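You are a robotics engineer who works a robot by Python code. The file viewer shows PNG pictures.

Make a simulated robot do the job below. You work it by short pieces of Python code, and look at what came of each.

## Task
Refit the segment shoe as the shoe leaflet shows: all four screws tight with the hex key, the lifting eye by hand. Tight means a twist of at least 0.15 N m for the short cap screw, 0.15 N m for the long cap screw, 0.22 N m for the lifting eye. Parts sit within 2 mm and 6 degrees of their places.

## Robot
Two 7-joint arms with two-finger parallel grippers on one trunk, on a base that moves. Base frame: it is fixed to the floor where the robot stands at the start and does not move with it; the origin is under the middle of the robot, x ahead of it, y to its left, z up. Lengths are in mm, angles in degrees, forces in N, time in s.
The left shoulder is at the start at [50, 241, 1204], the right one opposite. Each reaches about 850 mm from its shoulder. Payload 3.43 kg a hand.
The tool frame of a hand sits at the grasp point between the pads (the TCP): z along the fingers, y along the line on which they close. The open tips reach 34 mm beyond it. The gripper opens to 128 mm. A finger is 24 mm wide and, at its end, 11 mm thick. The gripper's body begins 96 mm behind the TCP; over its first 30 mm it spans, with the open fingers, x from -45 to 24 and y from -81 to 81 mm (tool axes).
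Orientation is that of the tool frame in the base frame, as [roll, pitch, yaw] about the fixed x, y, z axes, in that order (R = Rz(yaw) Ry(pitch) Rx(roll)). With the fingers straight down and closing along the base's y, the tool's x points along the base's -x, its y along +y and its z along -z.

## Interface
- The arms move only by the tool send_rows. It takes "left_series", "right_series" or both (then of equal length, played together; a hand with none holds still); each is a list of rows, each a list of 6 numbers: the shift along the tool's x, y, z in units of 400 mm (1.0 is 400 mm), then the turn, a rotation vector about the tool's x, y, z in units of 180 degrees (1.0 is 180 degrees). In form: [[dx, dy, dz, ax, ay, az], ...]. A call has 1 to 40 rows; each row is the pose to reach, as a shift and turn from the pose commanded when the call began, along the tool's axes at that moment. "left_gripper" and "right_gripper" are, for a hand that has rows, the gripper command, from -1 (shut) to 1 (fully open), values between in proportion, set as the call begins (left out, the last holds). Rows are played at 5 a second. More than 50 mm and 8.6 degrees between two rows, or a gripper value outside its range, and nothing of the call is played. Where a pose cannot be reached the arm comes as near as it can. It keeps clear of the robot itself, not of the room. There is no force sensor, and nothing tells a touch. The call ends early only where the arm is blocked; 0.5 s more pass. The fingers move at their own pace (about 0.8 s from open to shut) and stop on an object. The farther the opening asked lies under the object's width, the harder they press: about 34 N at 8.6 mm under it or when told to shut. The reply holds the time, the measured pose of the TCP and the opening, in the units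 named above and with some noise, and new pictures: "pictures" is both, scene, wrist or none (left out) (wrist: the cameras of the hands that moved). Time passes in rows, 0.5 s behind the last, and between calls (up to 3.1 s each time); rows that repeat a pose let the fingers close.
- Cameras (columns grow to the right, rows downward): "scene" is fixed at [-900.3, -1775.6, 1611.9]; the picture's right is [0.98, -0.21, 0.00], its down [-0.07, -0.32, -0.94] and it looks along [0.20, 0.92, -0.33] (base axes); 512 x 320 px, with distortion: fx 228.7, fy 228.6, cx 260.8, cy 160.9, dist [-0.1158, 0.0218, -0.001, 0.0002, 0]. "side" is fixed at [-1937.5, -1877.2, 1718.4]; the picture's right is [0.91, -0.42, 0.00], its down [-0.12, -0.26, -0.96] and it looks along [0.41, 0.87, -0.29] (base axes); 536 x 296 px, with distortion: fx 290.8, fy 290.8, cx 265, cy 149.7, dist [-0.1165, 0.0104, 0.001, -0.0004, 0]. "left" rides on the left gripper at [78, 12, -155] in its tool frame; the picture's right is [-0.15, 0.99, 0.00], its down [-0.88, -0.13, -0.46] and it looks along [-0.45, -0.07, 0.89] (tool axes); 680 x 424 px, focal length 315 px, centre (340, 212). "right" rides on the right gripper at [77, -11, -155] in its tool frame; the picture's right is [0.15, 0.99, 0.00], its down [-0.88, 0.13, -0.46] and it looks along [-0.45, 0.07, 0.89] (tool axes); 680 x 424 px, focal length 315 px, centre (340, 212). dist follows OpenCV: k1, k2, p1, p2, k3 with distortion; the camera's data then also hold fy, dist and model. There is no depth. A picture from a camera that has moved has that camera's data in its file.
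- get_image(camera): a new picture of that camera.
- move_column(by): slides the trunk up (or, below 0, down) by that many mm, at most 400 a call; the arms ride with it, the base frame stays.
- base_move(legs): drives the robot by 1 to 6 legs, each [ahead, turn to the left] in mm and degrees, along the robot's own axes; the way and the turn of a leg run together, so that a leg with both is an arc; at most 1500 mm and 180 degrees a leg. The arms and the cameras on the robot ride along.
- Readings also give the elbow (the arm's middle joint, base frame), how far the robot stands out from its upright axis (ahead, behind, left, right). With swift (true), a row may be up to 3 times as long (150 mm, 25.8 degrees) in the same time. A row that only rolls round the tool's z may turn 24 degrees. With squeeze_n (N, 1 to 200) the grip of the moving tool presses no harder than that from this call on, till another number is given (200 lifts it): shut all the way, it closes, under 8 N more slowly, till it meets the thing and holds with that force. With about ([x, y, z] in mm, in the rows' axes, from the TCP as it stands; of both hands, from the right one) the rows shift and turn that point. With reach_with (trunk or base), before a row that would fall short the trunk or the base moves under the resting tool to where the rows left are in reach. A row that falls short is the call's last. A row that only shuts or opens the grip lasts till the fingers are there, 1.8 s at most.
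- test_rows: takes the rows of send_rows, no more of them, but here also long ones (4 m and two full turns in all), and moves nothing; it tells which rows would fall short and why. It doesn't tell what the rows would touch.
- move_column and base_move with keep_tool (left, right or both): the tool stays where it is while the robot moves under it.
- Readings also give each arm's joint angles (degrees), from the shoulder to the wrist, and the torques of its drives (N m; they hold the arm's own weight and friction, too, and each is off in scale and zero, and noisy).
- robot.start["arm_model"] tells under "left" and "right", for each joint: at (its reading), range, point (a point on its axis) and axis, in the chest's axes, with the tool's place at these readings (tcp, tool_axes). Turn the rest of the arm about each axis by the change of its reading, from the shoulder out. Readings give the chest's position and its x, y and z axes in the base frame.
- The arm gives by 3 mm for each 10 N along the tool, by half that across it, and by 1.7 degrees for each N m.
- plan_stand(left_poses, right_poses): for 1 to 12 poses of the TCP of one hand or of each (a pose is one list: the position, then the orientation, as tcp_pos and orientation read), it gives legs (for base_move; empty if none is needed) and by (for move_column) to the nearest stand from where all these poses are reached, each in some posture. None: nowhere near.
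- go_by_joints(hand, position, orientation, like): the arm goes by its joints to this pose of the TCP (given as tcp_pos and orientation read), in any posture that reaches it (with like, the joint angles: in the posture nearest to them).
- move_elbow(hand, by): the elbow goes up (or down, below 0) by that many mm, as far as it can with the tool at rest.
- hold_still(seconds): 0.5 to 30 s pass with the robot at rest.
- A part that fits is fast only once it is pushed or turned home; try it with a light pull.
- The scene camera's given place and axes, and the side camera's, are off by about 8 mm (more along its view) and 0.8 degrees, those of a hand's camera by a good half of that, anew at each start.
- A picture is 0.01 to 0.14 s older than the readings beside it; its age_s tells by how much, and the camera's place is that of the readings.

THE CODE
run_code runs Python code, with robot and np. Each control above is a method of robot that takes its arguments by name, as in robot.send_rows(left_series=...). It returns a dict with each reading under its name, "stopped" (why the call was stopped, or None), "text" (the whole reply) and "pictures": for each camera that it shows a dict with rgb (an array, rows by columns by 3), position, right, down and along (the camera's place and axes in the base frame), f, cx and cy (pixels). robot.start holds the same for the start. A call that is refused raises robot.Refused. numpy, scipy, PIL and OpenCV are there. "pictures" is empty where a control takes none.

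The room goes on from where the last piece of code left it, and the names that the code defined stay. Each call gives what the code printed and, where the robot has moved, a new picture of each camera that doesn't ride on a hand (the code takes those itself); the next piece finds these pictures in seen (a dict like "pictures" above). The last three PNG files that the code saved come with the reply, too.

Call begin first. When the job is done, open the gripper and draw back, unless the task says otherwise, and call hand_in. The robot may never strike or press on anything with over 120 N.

Request:
begin()

```text
The code runs in /workdir/runs/start0.
t: 0.0
left_tcp_pos: [439.7, 21.8, 1149.1]
left_orientation: [180.0, 0.0, 180.0]
left_opening: 128.2
left_joint angles: [111.5, 13.6, -85.3, 83.1, -70.0, 101.8, -107.5]
left_joint torques: [14.96, 0.79, 6.38, -1.38, -0.11, -0.04, -0.12]
left_elbow: [335.9, 291.7, 1317.5]
right_tcp_pos: [330.4, -386.2, 1182.5]
right_orientation: [179.9, 0.1, -179.9]
right_opening: 128.0
right_joint angles: [-5.1, 112.3, 32.5, 110.3, -58.8, 105.3, -148.0]
right_joint torques: [6.97, 8.3, 6.44, -3.54, 0.16, 0.16, 0.19]
right_elbow: [76.6, -524.6, 1327.5]
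trunk travel left (down, up): [-375.0, 26.0]
robot x, y, heading: [1.3, -0.6, -0.1]
stands out: [485.0, 280.0, 355.0, 595.0]
chest position: [-0.8, -0.2, 1202.3]
chest axes: [[1.0, 0.0, 0.0], [0.0, 1.0, 0.0], [0.0, 0.0, 1.0]]
at 0 s; pictures: scene, side
```

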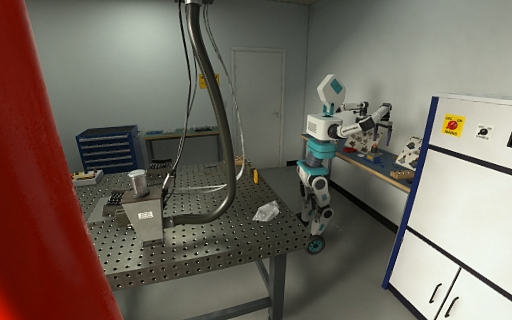

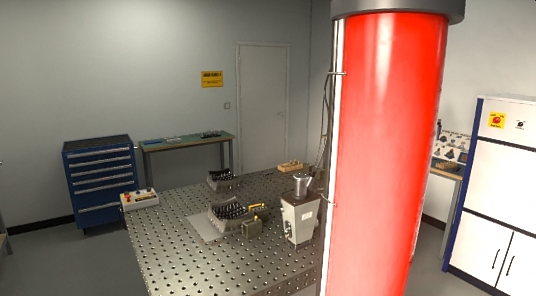

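```python
from PIL import Image
import json
print(robot.start.keys())
print(robot.start['arm_model'])
def save(p,name,scale=1):
    im=Image.fromarray(p['rgb'])
    if scale!=1: im=im.resize((int(im.width*scale),int(im.height*scale)),Image.LANCZOS)
    im.save(name)
for c in ['left','right']:
    r=robot.get_image(camera=c)
    print(r.keys())
    p=r['pictures'][c]
    print({k:v for k,v in p.items() if k!='rgb'})
    save(p,c+'.png',2)
p=robot.start['pictures']['scene']
Image.fromarray(p['rgb'][60:260,280:460]).resize((900,1000),Image.LANCZOS).save('sc.png')
```

```text
dict_keys(['stopped', 'text', 't', 'left_tcp_pos', 'left_orientation', 'left_opening', 'left_joint angles', 'left_joint torques', 'left_elbow', 'right_tcp_pos', 'right_orientation', 'right_opening', 'right_joint angles', 'right_joint torques', 'right_elbow', 'trunk travel left (down, up)', 'robot x, y, heading', 'stands out', 'chest position', 'chest axes', 'pictures', 'arm_model'])
{'left': {'at': [111.53, 13.61, -85.29, 83.13, -70.0, 101.76, -107.5], 'range': [[-66.0, 170.0], [-23.0, 147.0], [-147.0, 147.0], [2.0, 144.0], [-164.0, 164.0], [-115.0, 115.0], [-172.0, 172.0]], 'point': [[50.0, 176.7, 0.0], [50.0, 241.1, 0.0], [134.1, 263.0, 33.2], [334.0, 294.7, 113.8], [379.8, 212.1, 140.1], [439.9, 21.6, 181.7], [439.9, 21.6, 126.7]], 'axis': [[0.0, -1.0, 0.0], [-0.367, 0.0, 0.9302], [-0.9041, -0.2353, -0.3567], [0.3838, -0.0799, -0.92], [-0.2947, 0.9336, -0.204], [0.9536, 0.301, 0.0], [0.0, 0.0001, 1.0]], 'slides': [False, False, False, False, False, False, False], 'tcp': [439.9, 21.6, -54.3], 'tool_axes': [[-1.0, -0.0004, 0.0], [-0.0004, 1.0, -0.0001], [0.0, -0.0001, -1.0]]}, 'right': {'at': [-5.07, 112.29, 32.46, 110.34, -58.78, 105.26, -147.98], 'range': [[-66.0, 170.0], [-23.0, 147.0], [-147.0, 147.0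], [2.0, 144.0], [-164.0, 164.0], [-115.0, 115.0], [-172.0, 172.0]], 'point': [[50.0, -176.8, 0.0], [50.0, -241.2, 0.0], [53.1, -327.2, 35.1], [78.1, -523.9, 125.5], [163.3, -490.6, 160.7], [330.1, -386.1, 214.3], [330.1, -386.1, 159.3]], 'axis': [[0.0, -1.0, 0.0], [-0.9961, 0.0, 0.0884], [0.0335, -0.9253, 0.3778], [-0.4656, 0.32, 0.8251], [0.8175, 0.5125, 0.2626], [-0.5312, 0.8473, -0.0001], [-0.0005, -0.0004, -1.0]], 'slides': [False, False, False, False, False, False, False], 'tcp': [330.0, -386.2, -21.7], 'tool_axes': [[-1.0, -0.0011, 0.0005], [-0.0011, 1.0, -0.0004], [-0.0005, -0.0004, -1.0]]}}
dict_keys(['stopped', 'text', 'taken', 'pictures'])
{'position': array([ 363.3,   32.6, 1304.4]), 'right': array([ 1.460e-01,  9.893e-01, -2.000e-04]), 'down': array([ 0.8807, -0.1299,  0.4555]), 'along': array([ 0.4506, -0.0668, -0.8902]), 'f': 314.9, 'cx': 340.0, 'cy': 212.0, 'age_s': 0.029}
dict_keys(['stopped', 'text', 'taken', 'pictures'])
{'position': array([ 252.7, -397.7, 1337.6]), 'right': array([-1.48e-01,  9.89e-01, -3.00e-04]), 'down': array([0.8804, 0.1319, 0.4554]), 'along': array([ 0.4505,  0.0671, -0.8903]), 'f': 314.9, 'cx': 340.0, 'cy': 212.0, 'age_s': 0.022}
at 0 s; pictures: left.png, right.png, sc.png
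```

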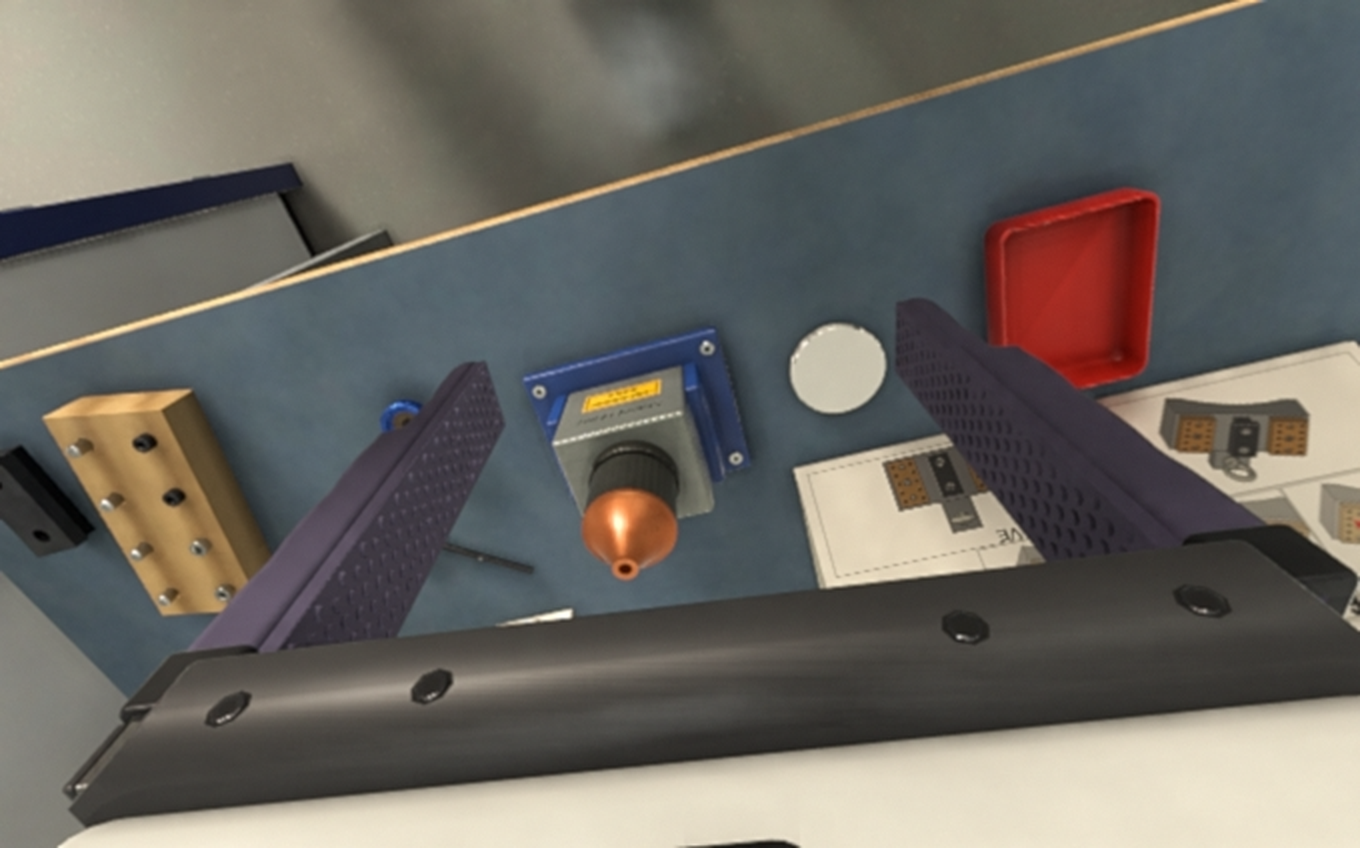

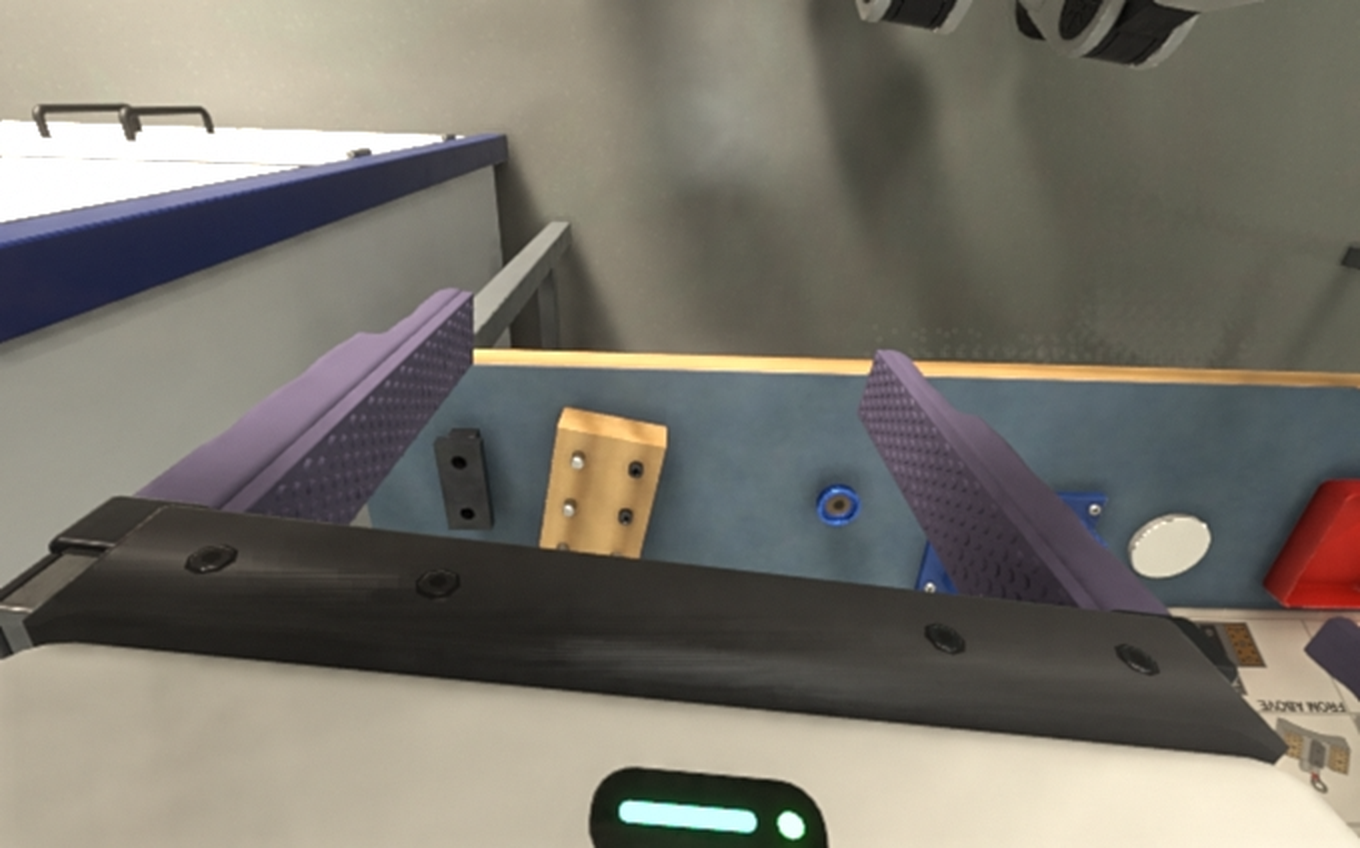

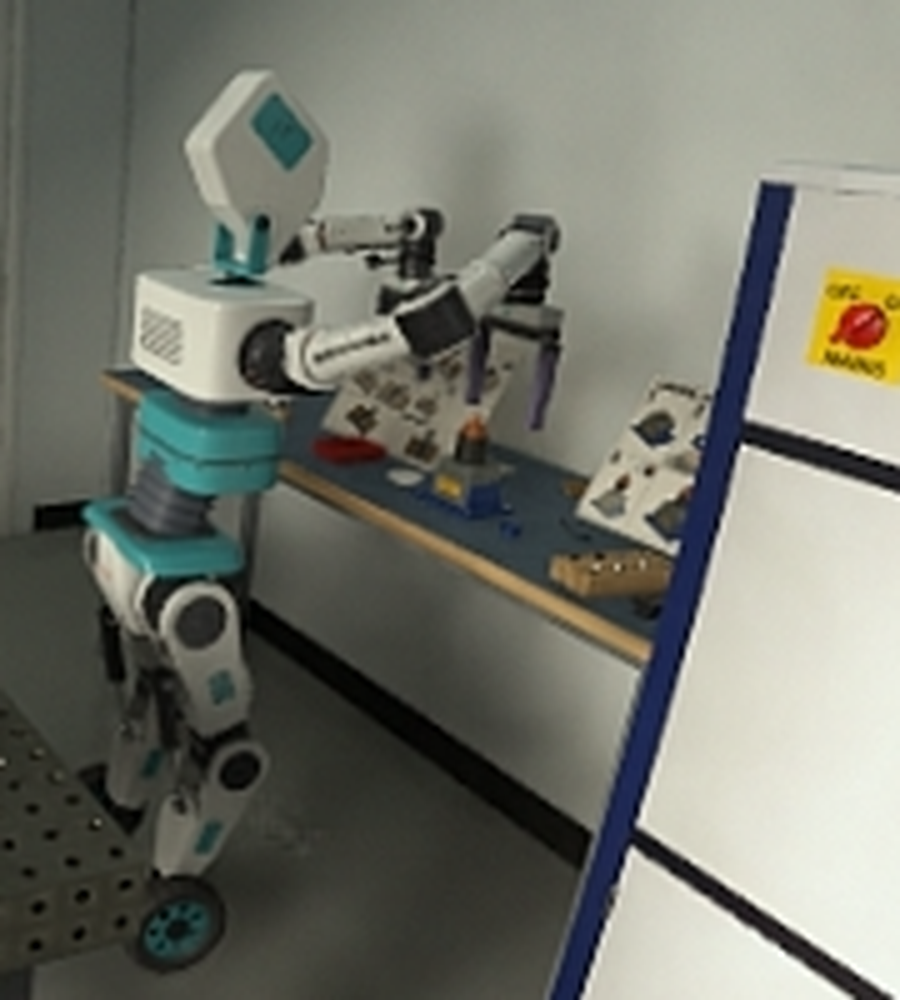

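```python
from scipy.spatial.transform import Rotation as Rot, Slerp
import cv2, time
np.set_printoptions(precision=2,suppress=True,linewidth=150)
S={'last':robot.start}
def RR(o): return Rot.from_euler('xyz',o,degrees=True).as_matrix()
def EU(R): return Rot.from_matrix(R).as_euler('xyz',degrees=True)
CMD={h:(np.array(robot.start[h+'_tcp_pos'],float),RR(robot.start[h+'_orientation'])) for h in ['left','right']}
def upd(r):
    if 'left_tcp_pos' in r: S['last']=r
    return r
def meas(h):
    r=S['last']; return np.array(r[h+'_tcp_pos'],float),RR(r[h+'_orientation'])
def sync(h=None):
    for k in ([h] if h else ['left','right']): CMD[k]=meas(k)
def rows_for(h,poses,base=None):
    p0,R0=base if base is not None else CMD[h]
    out=[]
    for p,R in poses:
        d=R0.T@(np.array(p)-p0)/400
        a=Rot.from_matrix(R0.T@R).as_rotvec()/np.pi
        out.append([float(x) for x in list(d)+list(a)])
    return out
def interp(a,b,step=40,astep=7.5,n=None):
    p0,R0=a;p1,R1=b
    rv=Rot.from_matrix(R0.T@R1).as_rotvec()
    if n is None: n=max(1,int(np.ceil(max(np.linalg.norm(np.array(p1)-p0)/step,np.degrees(np.linalg.norm(rv))/astep))))
    return [(p0+(np.array(p1)-p0)*i/n,R0@Rot.from_rotvec(rv*i/n).as_matrix()) for i in range(1,n+1)]
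def play(h,poses,grip=None,verbose=True,**kw):
    r=None
    for i in range(0,len(poses),40):
        ch=poses[i:i+40]
        a={h+'_series':rows_for(h,ch)}
        if grip is not None: a[h+'_gripper']=float(grip)
        a.update(kw)
        r=upd(robot.send_rows(**a))
        if r['stopped']:
            print('STOPPED',r['stopped']); print(r['text']); sync(h); break
        CMD[h]=(np.array(ch[-1][0],float),ch[-1][1])
    if verbose: stat(h)
    return r
def stat(h):
    r=S['last'];p,R=meas(h)
    print(h,'t',r['t'],'pos',p,'ori',np.array(r[h+'_orientation']),'err',p-CMD[h][0],np.degrees(Rot.from_matrix(R@CMD[h][1].T).as_rotvec()),'open',r[h+'_opening'],'q',np.array(r[h+'_joint angles']))
def goto(h,p=None,R=None,grip=None,step=40,astep=7.5,**kw):
    if p is None: p=CMD[h][0]
    if R is None: R=CMD[h][1]
    return play(h,interp(CMD[h],(np.array(p,float),R),step,astep),grip,**kw)
def test(h,poses):
    return robot.test_rows(**{h+'_series':rows_for(h,poses)})['text']
def Rz(a): return Rot.from_euler('z',a,degrees=True).as_matrix()
def Ry(a): return Rot.from_euler('y',a,degrees=True).as_matrix()
def Rx(a): return Rot.from_euler('x',a,degrees=True).as_matrix()
DOWN=np.diag([-1.,1,-1])
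PICS={}
def pic(c,name=None,scale=2,rot=True,show=True):
    p=robot.get_image(camera=c)['pictures'][c]
    if c in('left','right'): p['tcp']=meas(c)
    p['cam']=c
    if name:
        PICS[name]=p
        if show:
            im=Image.fromarray(p['rgb'])
            if rot and c in('left','right'): im=im.rotate(180)
            im.resize((int(im.width*scale),int(im.height*scale)),Image.LANCZOS).save(name+'.png')
    return p
print(test('left',interp(CMD['left'],(np.array([400,200,1200.]),Ry(-25)@DOWN))))
print(test('right',interp(CMD['right'],(np.array([380,-300,1200.]),Ry(-25)@DOWN))))
```

```text
every row is in reach
every row is in reach
at 0 s; pictures: scene, side
```

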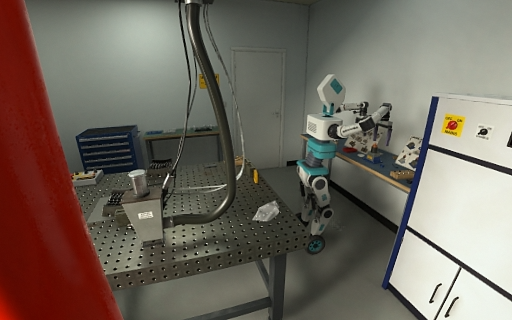

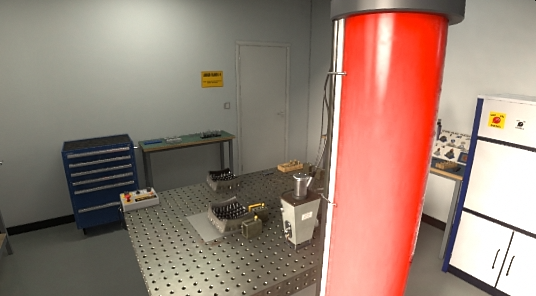

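```python
goto('left',[420,200,1200.],Ry(-35)@DOWN)
goto('right',[400,-300,1200.],Ry(-35)@DOWN)
pic('left','L1');pic('right','R1');
```

```text
left t 1.5 pos [ 421.9  204.1 1198.4] ori [ 179.9   35.1 -179.9] err [ 1.9  4.1 -1.6] [ 0.08 -0.1   0.16] open 128.2 q [ 120.3   54.9  -80.3  127.8  -88.6   96.3 -107.2]
right t 3.1 pos [ 400.8 -300.  1198.8] ori [-179.5   34.9 -179.7] err [ 0.8  0.  -1.2] [-0.41  0.1   0.01] open 128.0 q [  -2.2  113.3   37.5  130.2  -77.2   77.1 -127.3]
at 3 s; pictures: scene, side, L1.png, R1.png
```

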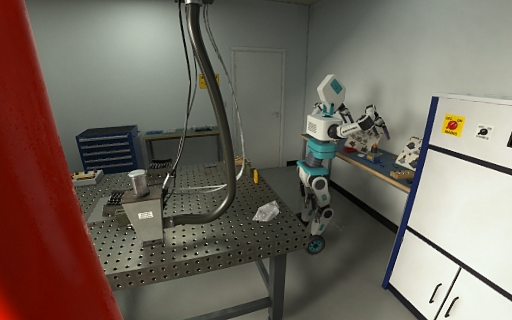

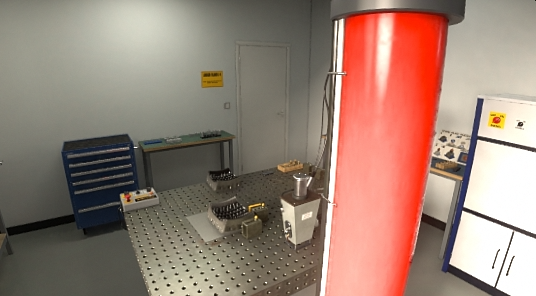

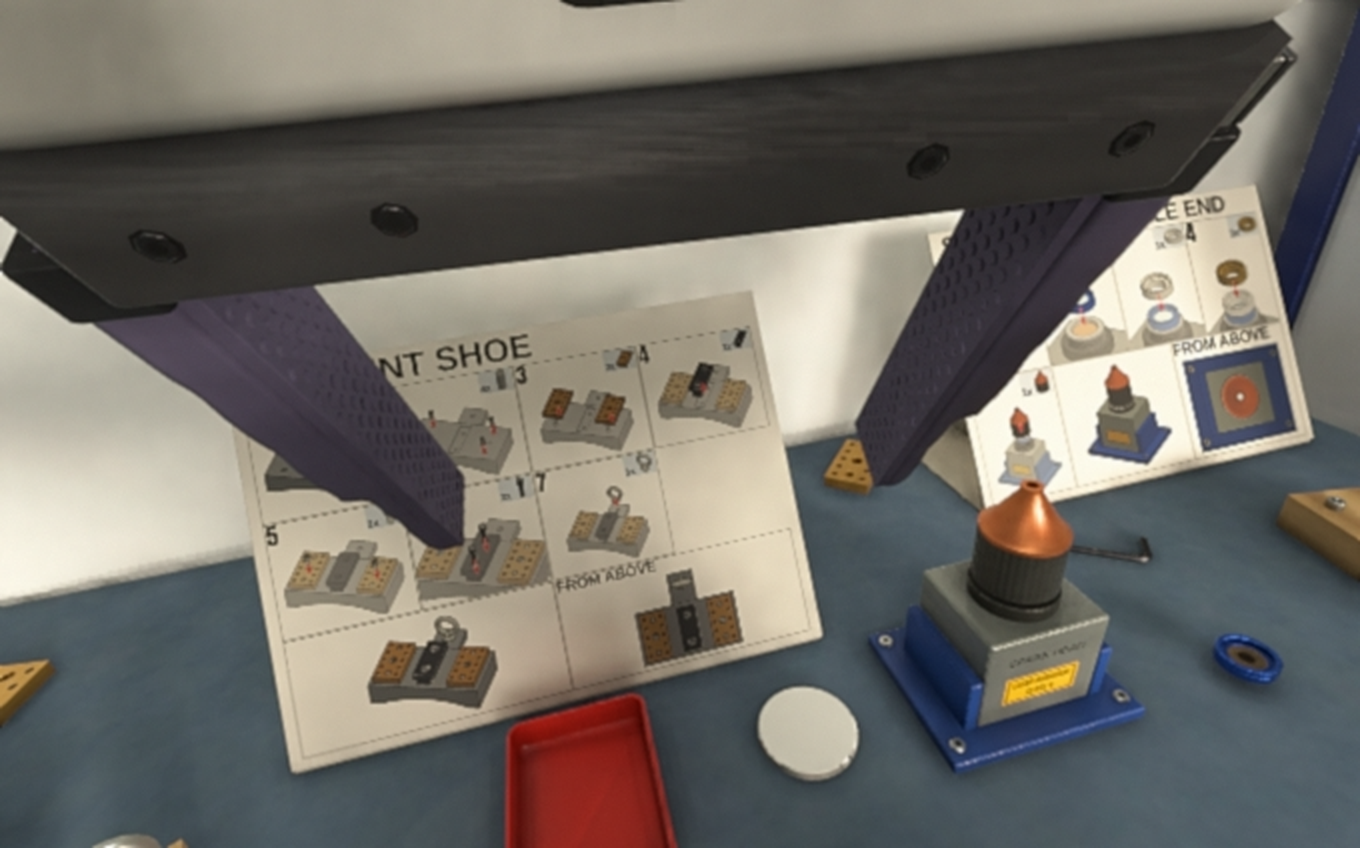

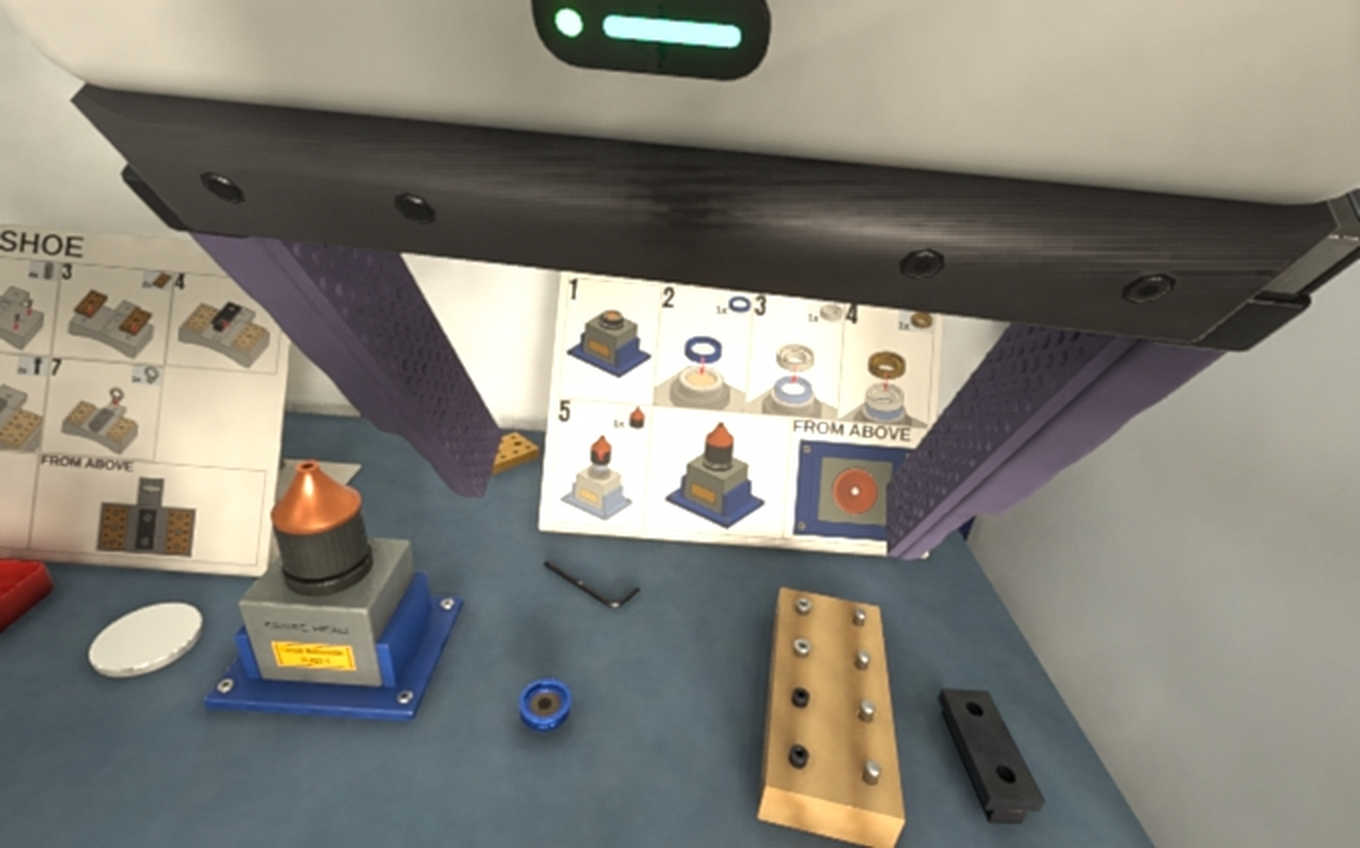

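```python
goto('left',[420,560,1200.],Rz(15)@Ry(-20)@DOWN)
pic('left','L2');
goto('left',[420,600,1200.],Rz(50)@Ry(-30)@DOWN)
pic('left','L3');
```

```text
left t 5.4 pos [ 417.8  561.3 1199.8] ori [-179.9   19.8 -165. ] err [-2.2  1.3 -0.2] [-0.14  0.17 -0.03] open 128.2 q [ 117.4   82.1  -79.2   87.   -95.   109.2 -162.6]
left t 6.8 pos [ 420.6  599.6 1200.3] ori [-179.8   30.  -129.7] err [ 0.6 -0.4  0.3] [-0.11 -0.13  0.2 ] open 128.2 q [ 114.5   83.1  -79.2   94.  -111.7  108.  -129.2]
at 7 s; pictures: scene, side, L2.png, L3.png
```

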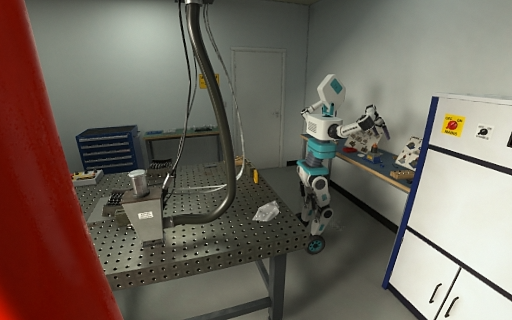

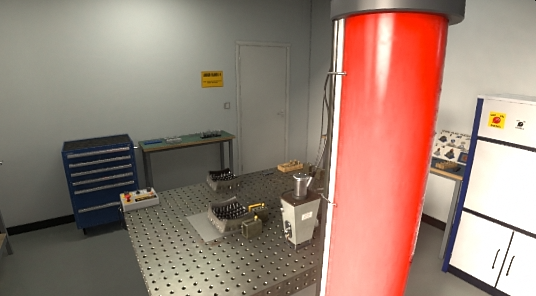

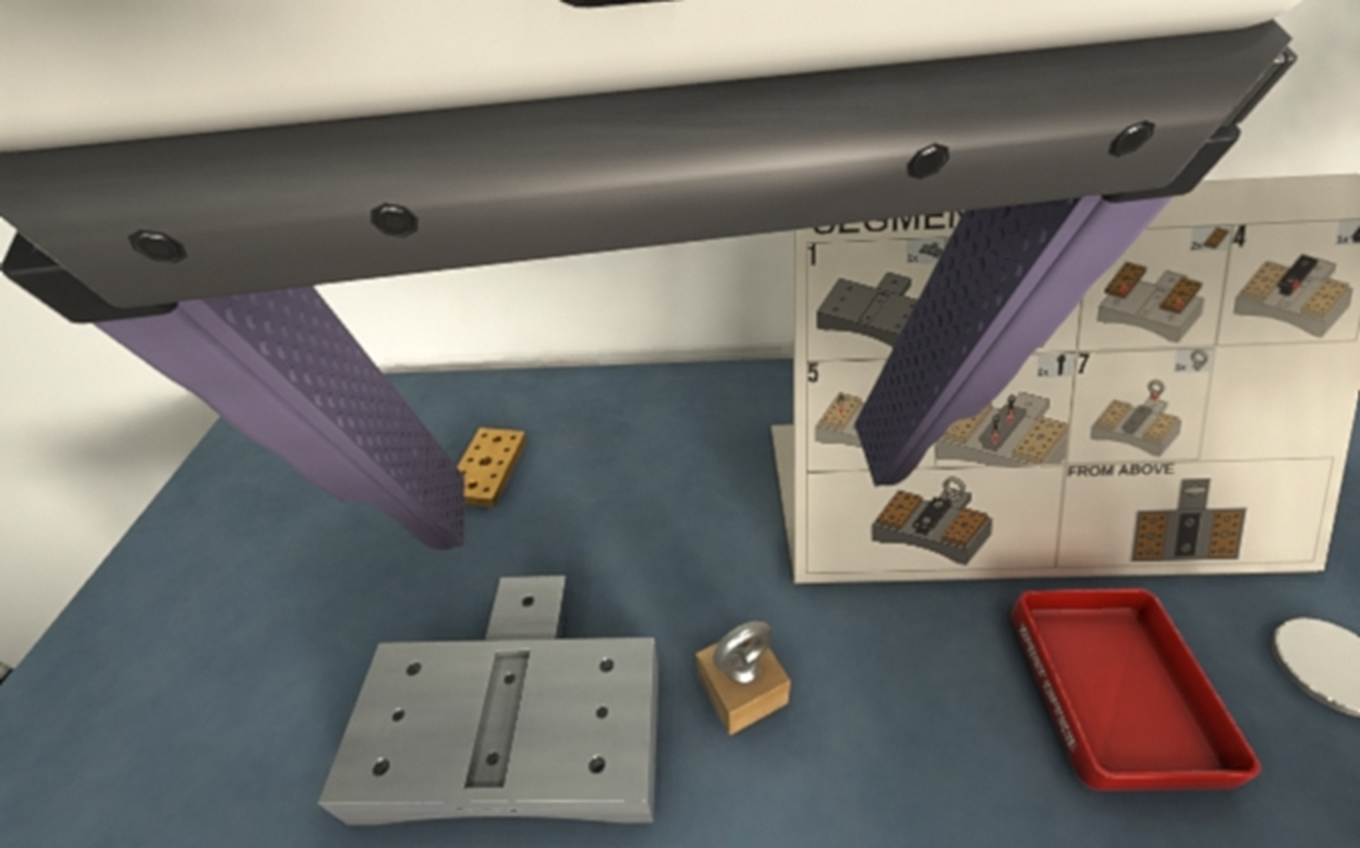

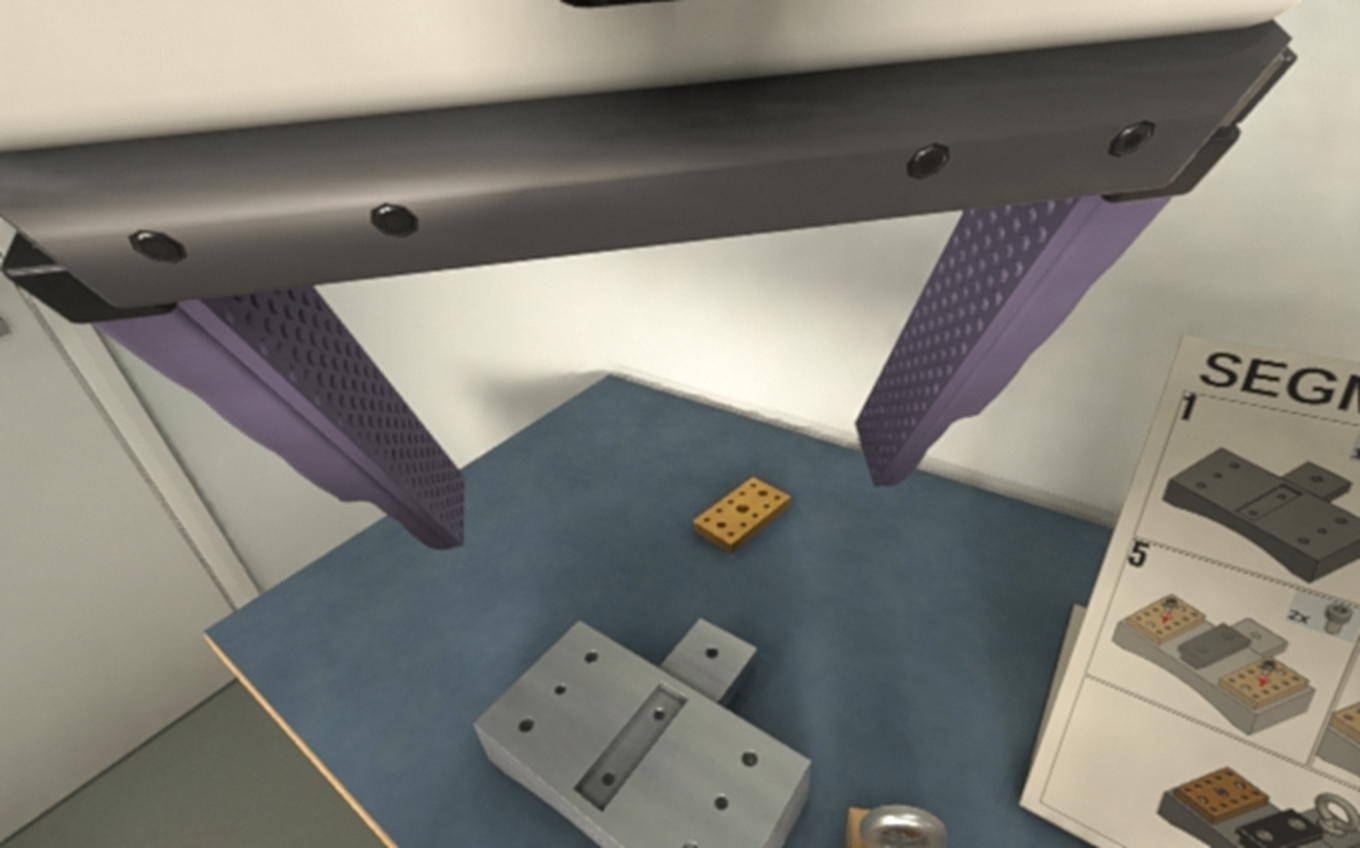

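```python
def ray(name,U,V,s=2):
    p=PICS[name]
    u=680-U/s; v=424-V/s
    d=np.array(p['along'])+np.array(p['right'])*(u-p['cx'])/p['f']+np.array(p['down'])*(v-p['cy'])/p['f']
    return np.array(p['position'],float),d/np.linalg.norm(d)
def tri(obs):
    A=np.zeros((3,3));b=np.zeros(3);rs=[ray(*o) for o in obs]
    for o,d in rs:
        M=np.eye(3)-np.outer(d,d);A+=M;b+=M@o
    x=np.linalg.solve(A,b)
    return x,np.array([np.linalg.norm(np.cross(x-o,d)) for o,d in rs])
def onz(name,U,V,z,s=2):
    o,d=ray(name,U,V,s); return o+d*(z-o[2])/d[2]
print('leaflet bl',tri([('L1',293,771),('L2',797,582),('L3',1022,803)]))
print('leaflet br',tri([('L1',822,637),('L2',1325,570),('R1',265,575)]))
print('leaflet tr',tri([('L1',751,292),('L2',1358,174)]))
print('nozzle',tri([('L1',1033,485),('R1',308,465)]))
print('blue ring',tri([('L1',1248,657),('R1',545,703)]))
print('key corner',tri([('L1',1146,559),('R1',616,605)]))
print('shoe eye hole',tri([('L2',528,601),('L3',712,653)]))
print('shoe hole',tri([('L2',414,668),('L3',591,657)]))
print('shoe hole',tri([('L2',606,665),('L3',750,759)]))
print('plate',tri([('L2',486,461),('L3',742,509)]))
for n,U,V in [('L2',486,461),('L2',745,690),('L2',490,800),('L3',207,635),('L3',610,375),('R1',510,450),('R1',800,700),('R1',990,740),('R1',545,565),('R1',616,605),('R1',637,590)]:
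    print(n,U,V,onz(n,U,V,860))
```

```text
leaflet bl (array([590.78, 498.4 , 865.02]), array([0.4 , 2.11, 2.37]))
leaflet br (array([643.56,  81.01, 858.78]), array([3.16, 3.62, 2.26]))
leaflet tr (array([ 833.65,   95.56, 1106.57]), array([0.06, 0.06]))
nozzle (array([ 584.9 ,  -35.03, 1031.3 ]), array([1.24, 1.24]))
blue ring (array([ 550.77, -210.71,  871.83]), array([0.49, 0.49]))
key corner (array([ 677.1 , -238.15,  854.21]), array([0.85, 0.85]))
shoe eye hole (array([553.46, 720.12, 860.89]), array([1.3, 1.3]))
shoe hole (array([479.17, 779.22, 882.04]), array([1.53, 1.53]))
shoe hole (array([502.63, 642.19, 866.95]), array([1.7, 1.7]))
plate (array([722.05, 822.45, 843.67]), array([1.1, 1.1]))
L2 486 461 [708.76 813.22 860.  ]
L2 745 690 [499.36 538.51 860.  ]
L2 490 800 [408.81 701.69 860.  ]
L3 207 635 [ 277.17 1079.36  860.  ]
L3 610 375 [ 819.88 1144.21  860.  ]
R1 510 450 [902.89 -53.87 860.  ]
R1 800 700 [ 599.44 -403.89  860.  ]
R1 990 740 [ 591.23 -550.12  860.  ]
R1 545 565 [ 707.73 -160.77  860.  ]
R1 616 605 [ 670.11 -239.22  860.  ]
R1 637 590 [ 693.23 -254.48  860.  ]
at 7 s; pictures: none, as the robot has not moved
```

```python
Rv=Rz(7)@Ry(-40)@DOWN
goto('left',[520,400,1150.],Rv)
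goto('left',[615,385,1060.],Rv)
robot.hold_still(seconds=0.5)
pic('left','L4');
goto('left',[640,220,1060.],Rv)
robot.hold_still(seconds=0.5)
pic('left','L5');
```

```text
left t 8.5 pos [ 518.5  400.8 1152.7] ori [ 179.8   39.8 -173.2] err [-1.5  0.8  2.7] [ 0.13  0.22 -0.07] open 128.2 q [ 104.7   77.3  -82.1  112.7 -105.3   79.7 -137.6]
left t 9.7 pos [ 617.8  384.1 1059.3] ori [ 179.9   39.7 -172.9] err [ 2.8 -0.9 -0.7] [0.04 0.31 0.16] open 128.2 q [  97.7   63.5  -93.4   96.1 -113.5   63.2 -134.5]
left t 11.6 pos [ 643.6  218.1 1060.2] ori [ 180.    39.8 -172.9] err [ 3.6 -1.9  0.2] [-0.02  0.2   0.1 ] open 128.2 q [  98.6   40.1  -94.7   93.4 -119.2   71.9 -114.1]
at 12 s; pictures: scene, side, L4.png, L5.png
```

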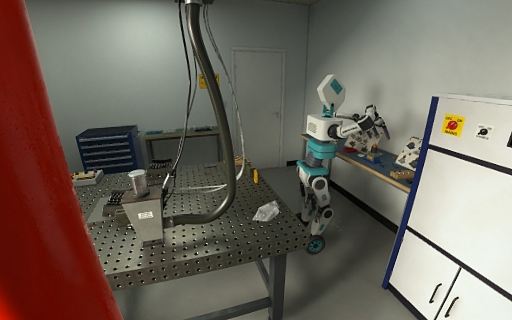

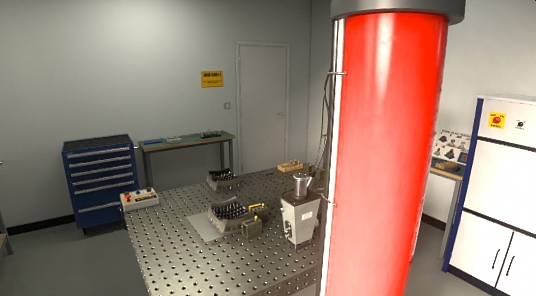

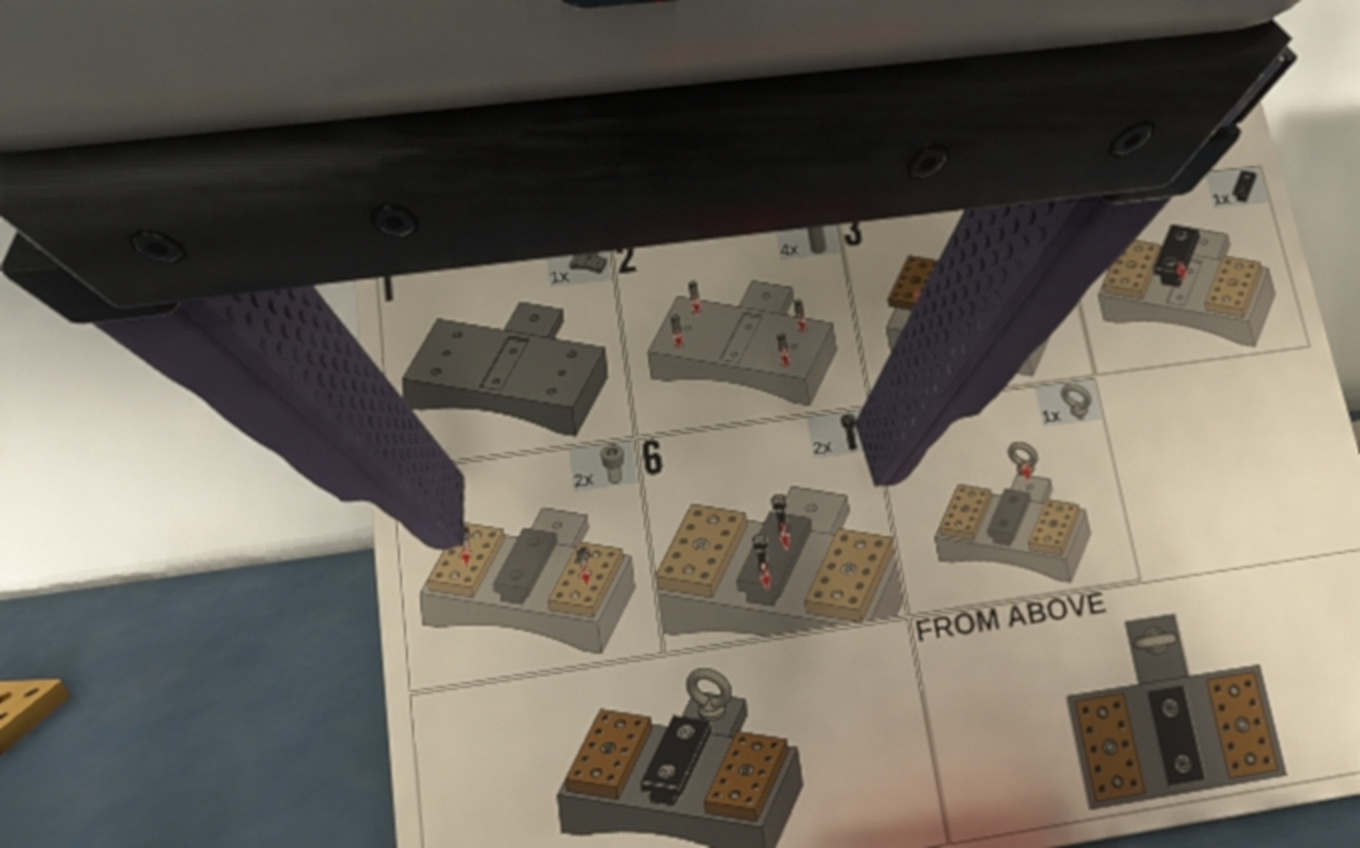

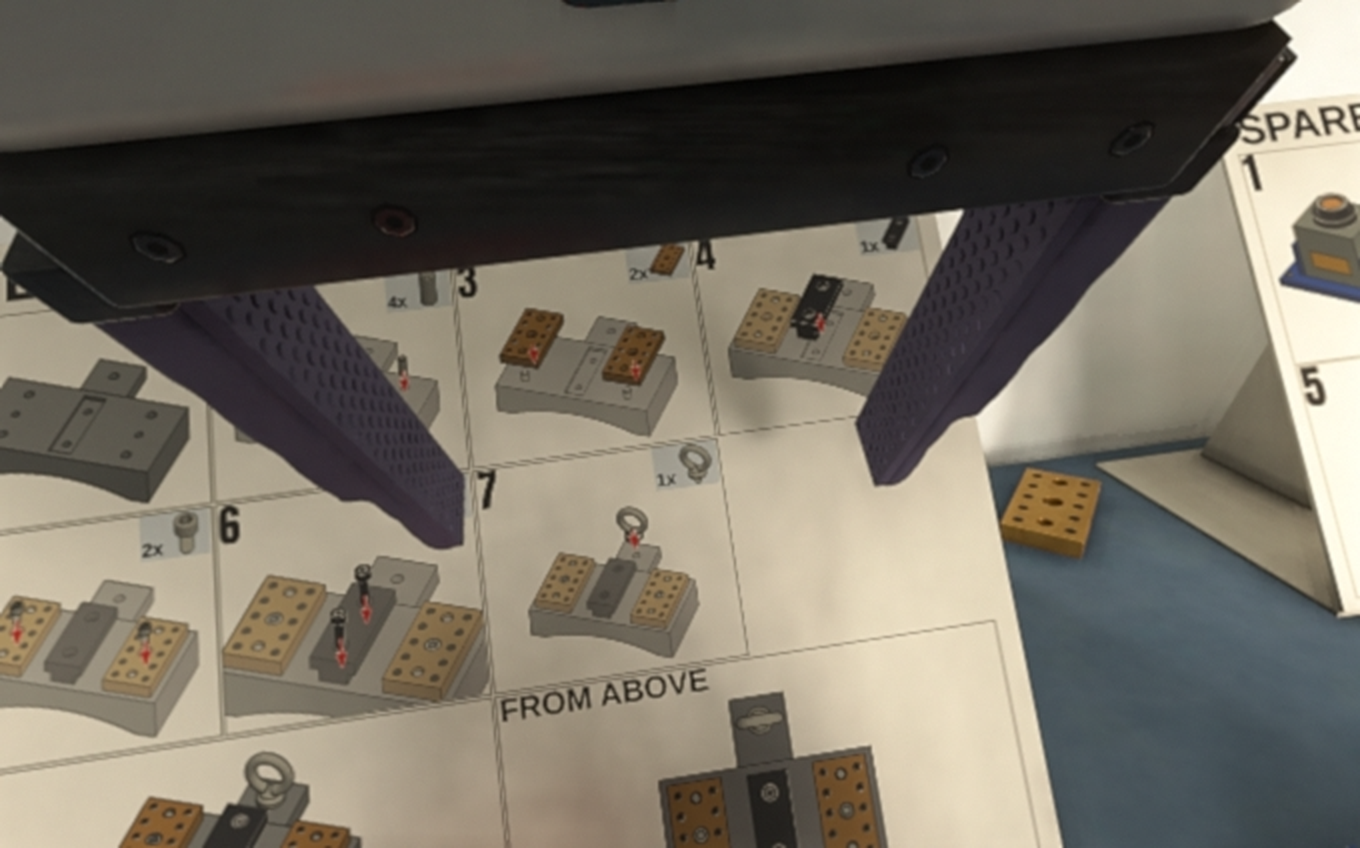

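```python
def crop(name,U0,V0,U1,V1,out,k=4,s=2,grid=False,gain=1.0):
    im=Image.fromarray(PICS[name]['rgb']).rotate(180)
    c=im.resize((int((U1-U0)*k),int((V1-V0)*k)),Image.BICUBIC,box=(U0/s,V0/s,U1/s,V1/s))
    if gain!=1: c=Image.fromarray(np.clip(np.array(c)*gain,0,255).astype(np.uint8))
    if out: c.save(out+'.png')
    return c
crop('L4',520,600,1320,848,'c1',2,gain=1.3)
crop('L5',460,220,940,460,'c2',3,gain=1.3)
crop('L4',400,230,900,660,'c3',2.6,gain=1.3)
goto('left',[540,230,1150.],Rv)
```

```text
left t 13.3 pos [ 541.9  225.5 1150.8] ori [-179.9   40.  -172.9] err [ 1.9 -4.5  0.8] [-0.08 -0.01  0.04] open 128.2 q [ 109.3   50.4  -88.1  113.7 -109.5   86.7 -110.1]
at 13 s; pictures: scene, side, c1.png, c2.png, c3.png
```

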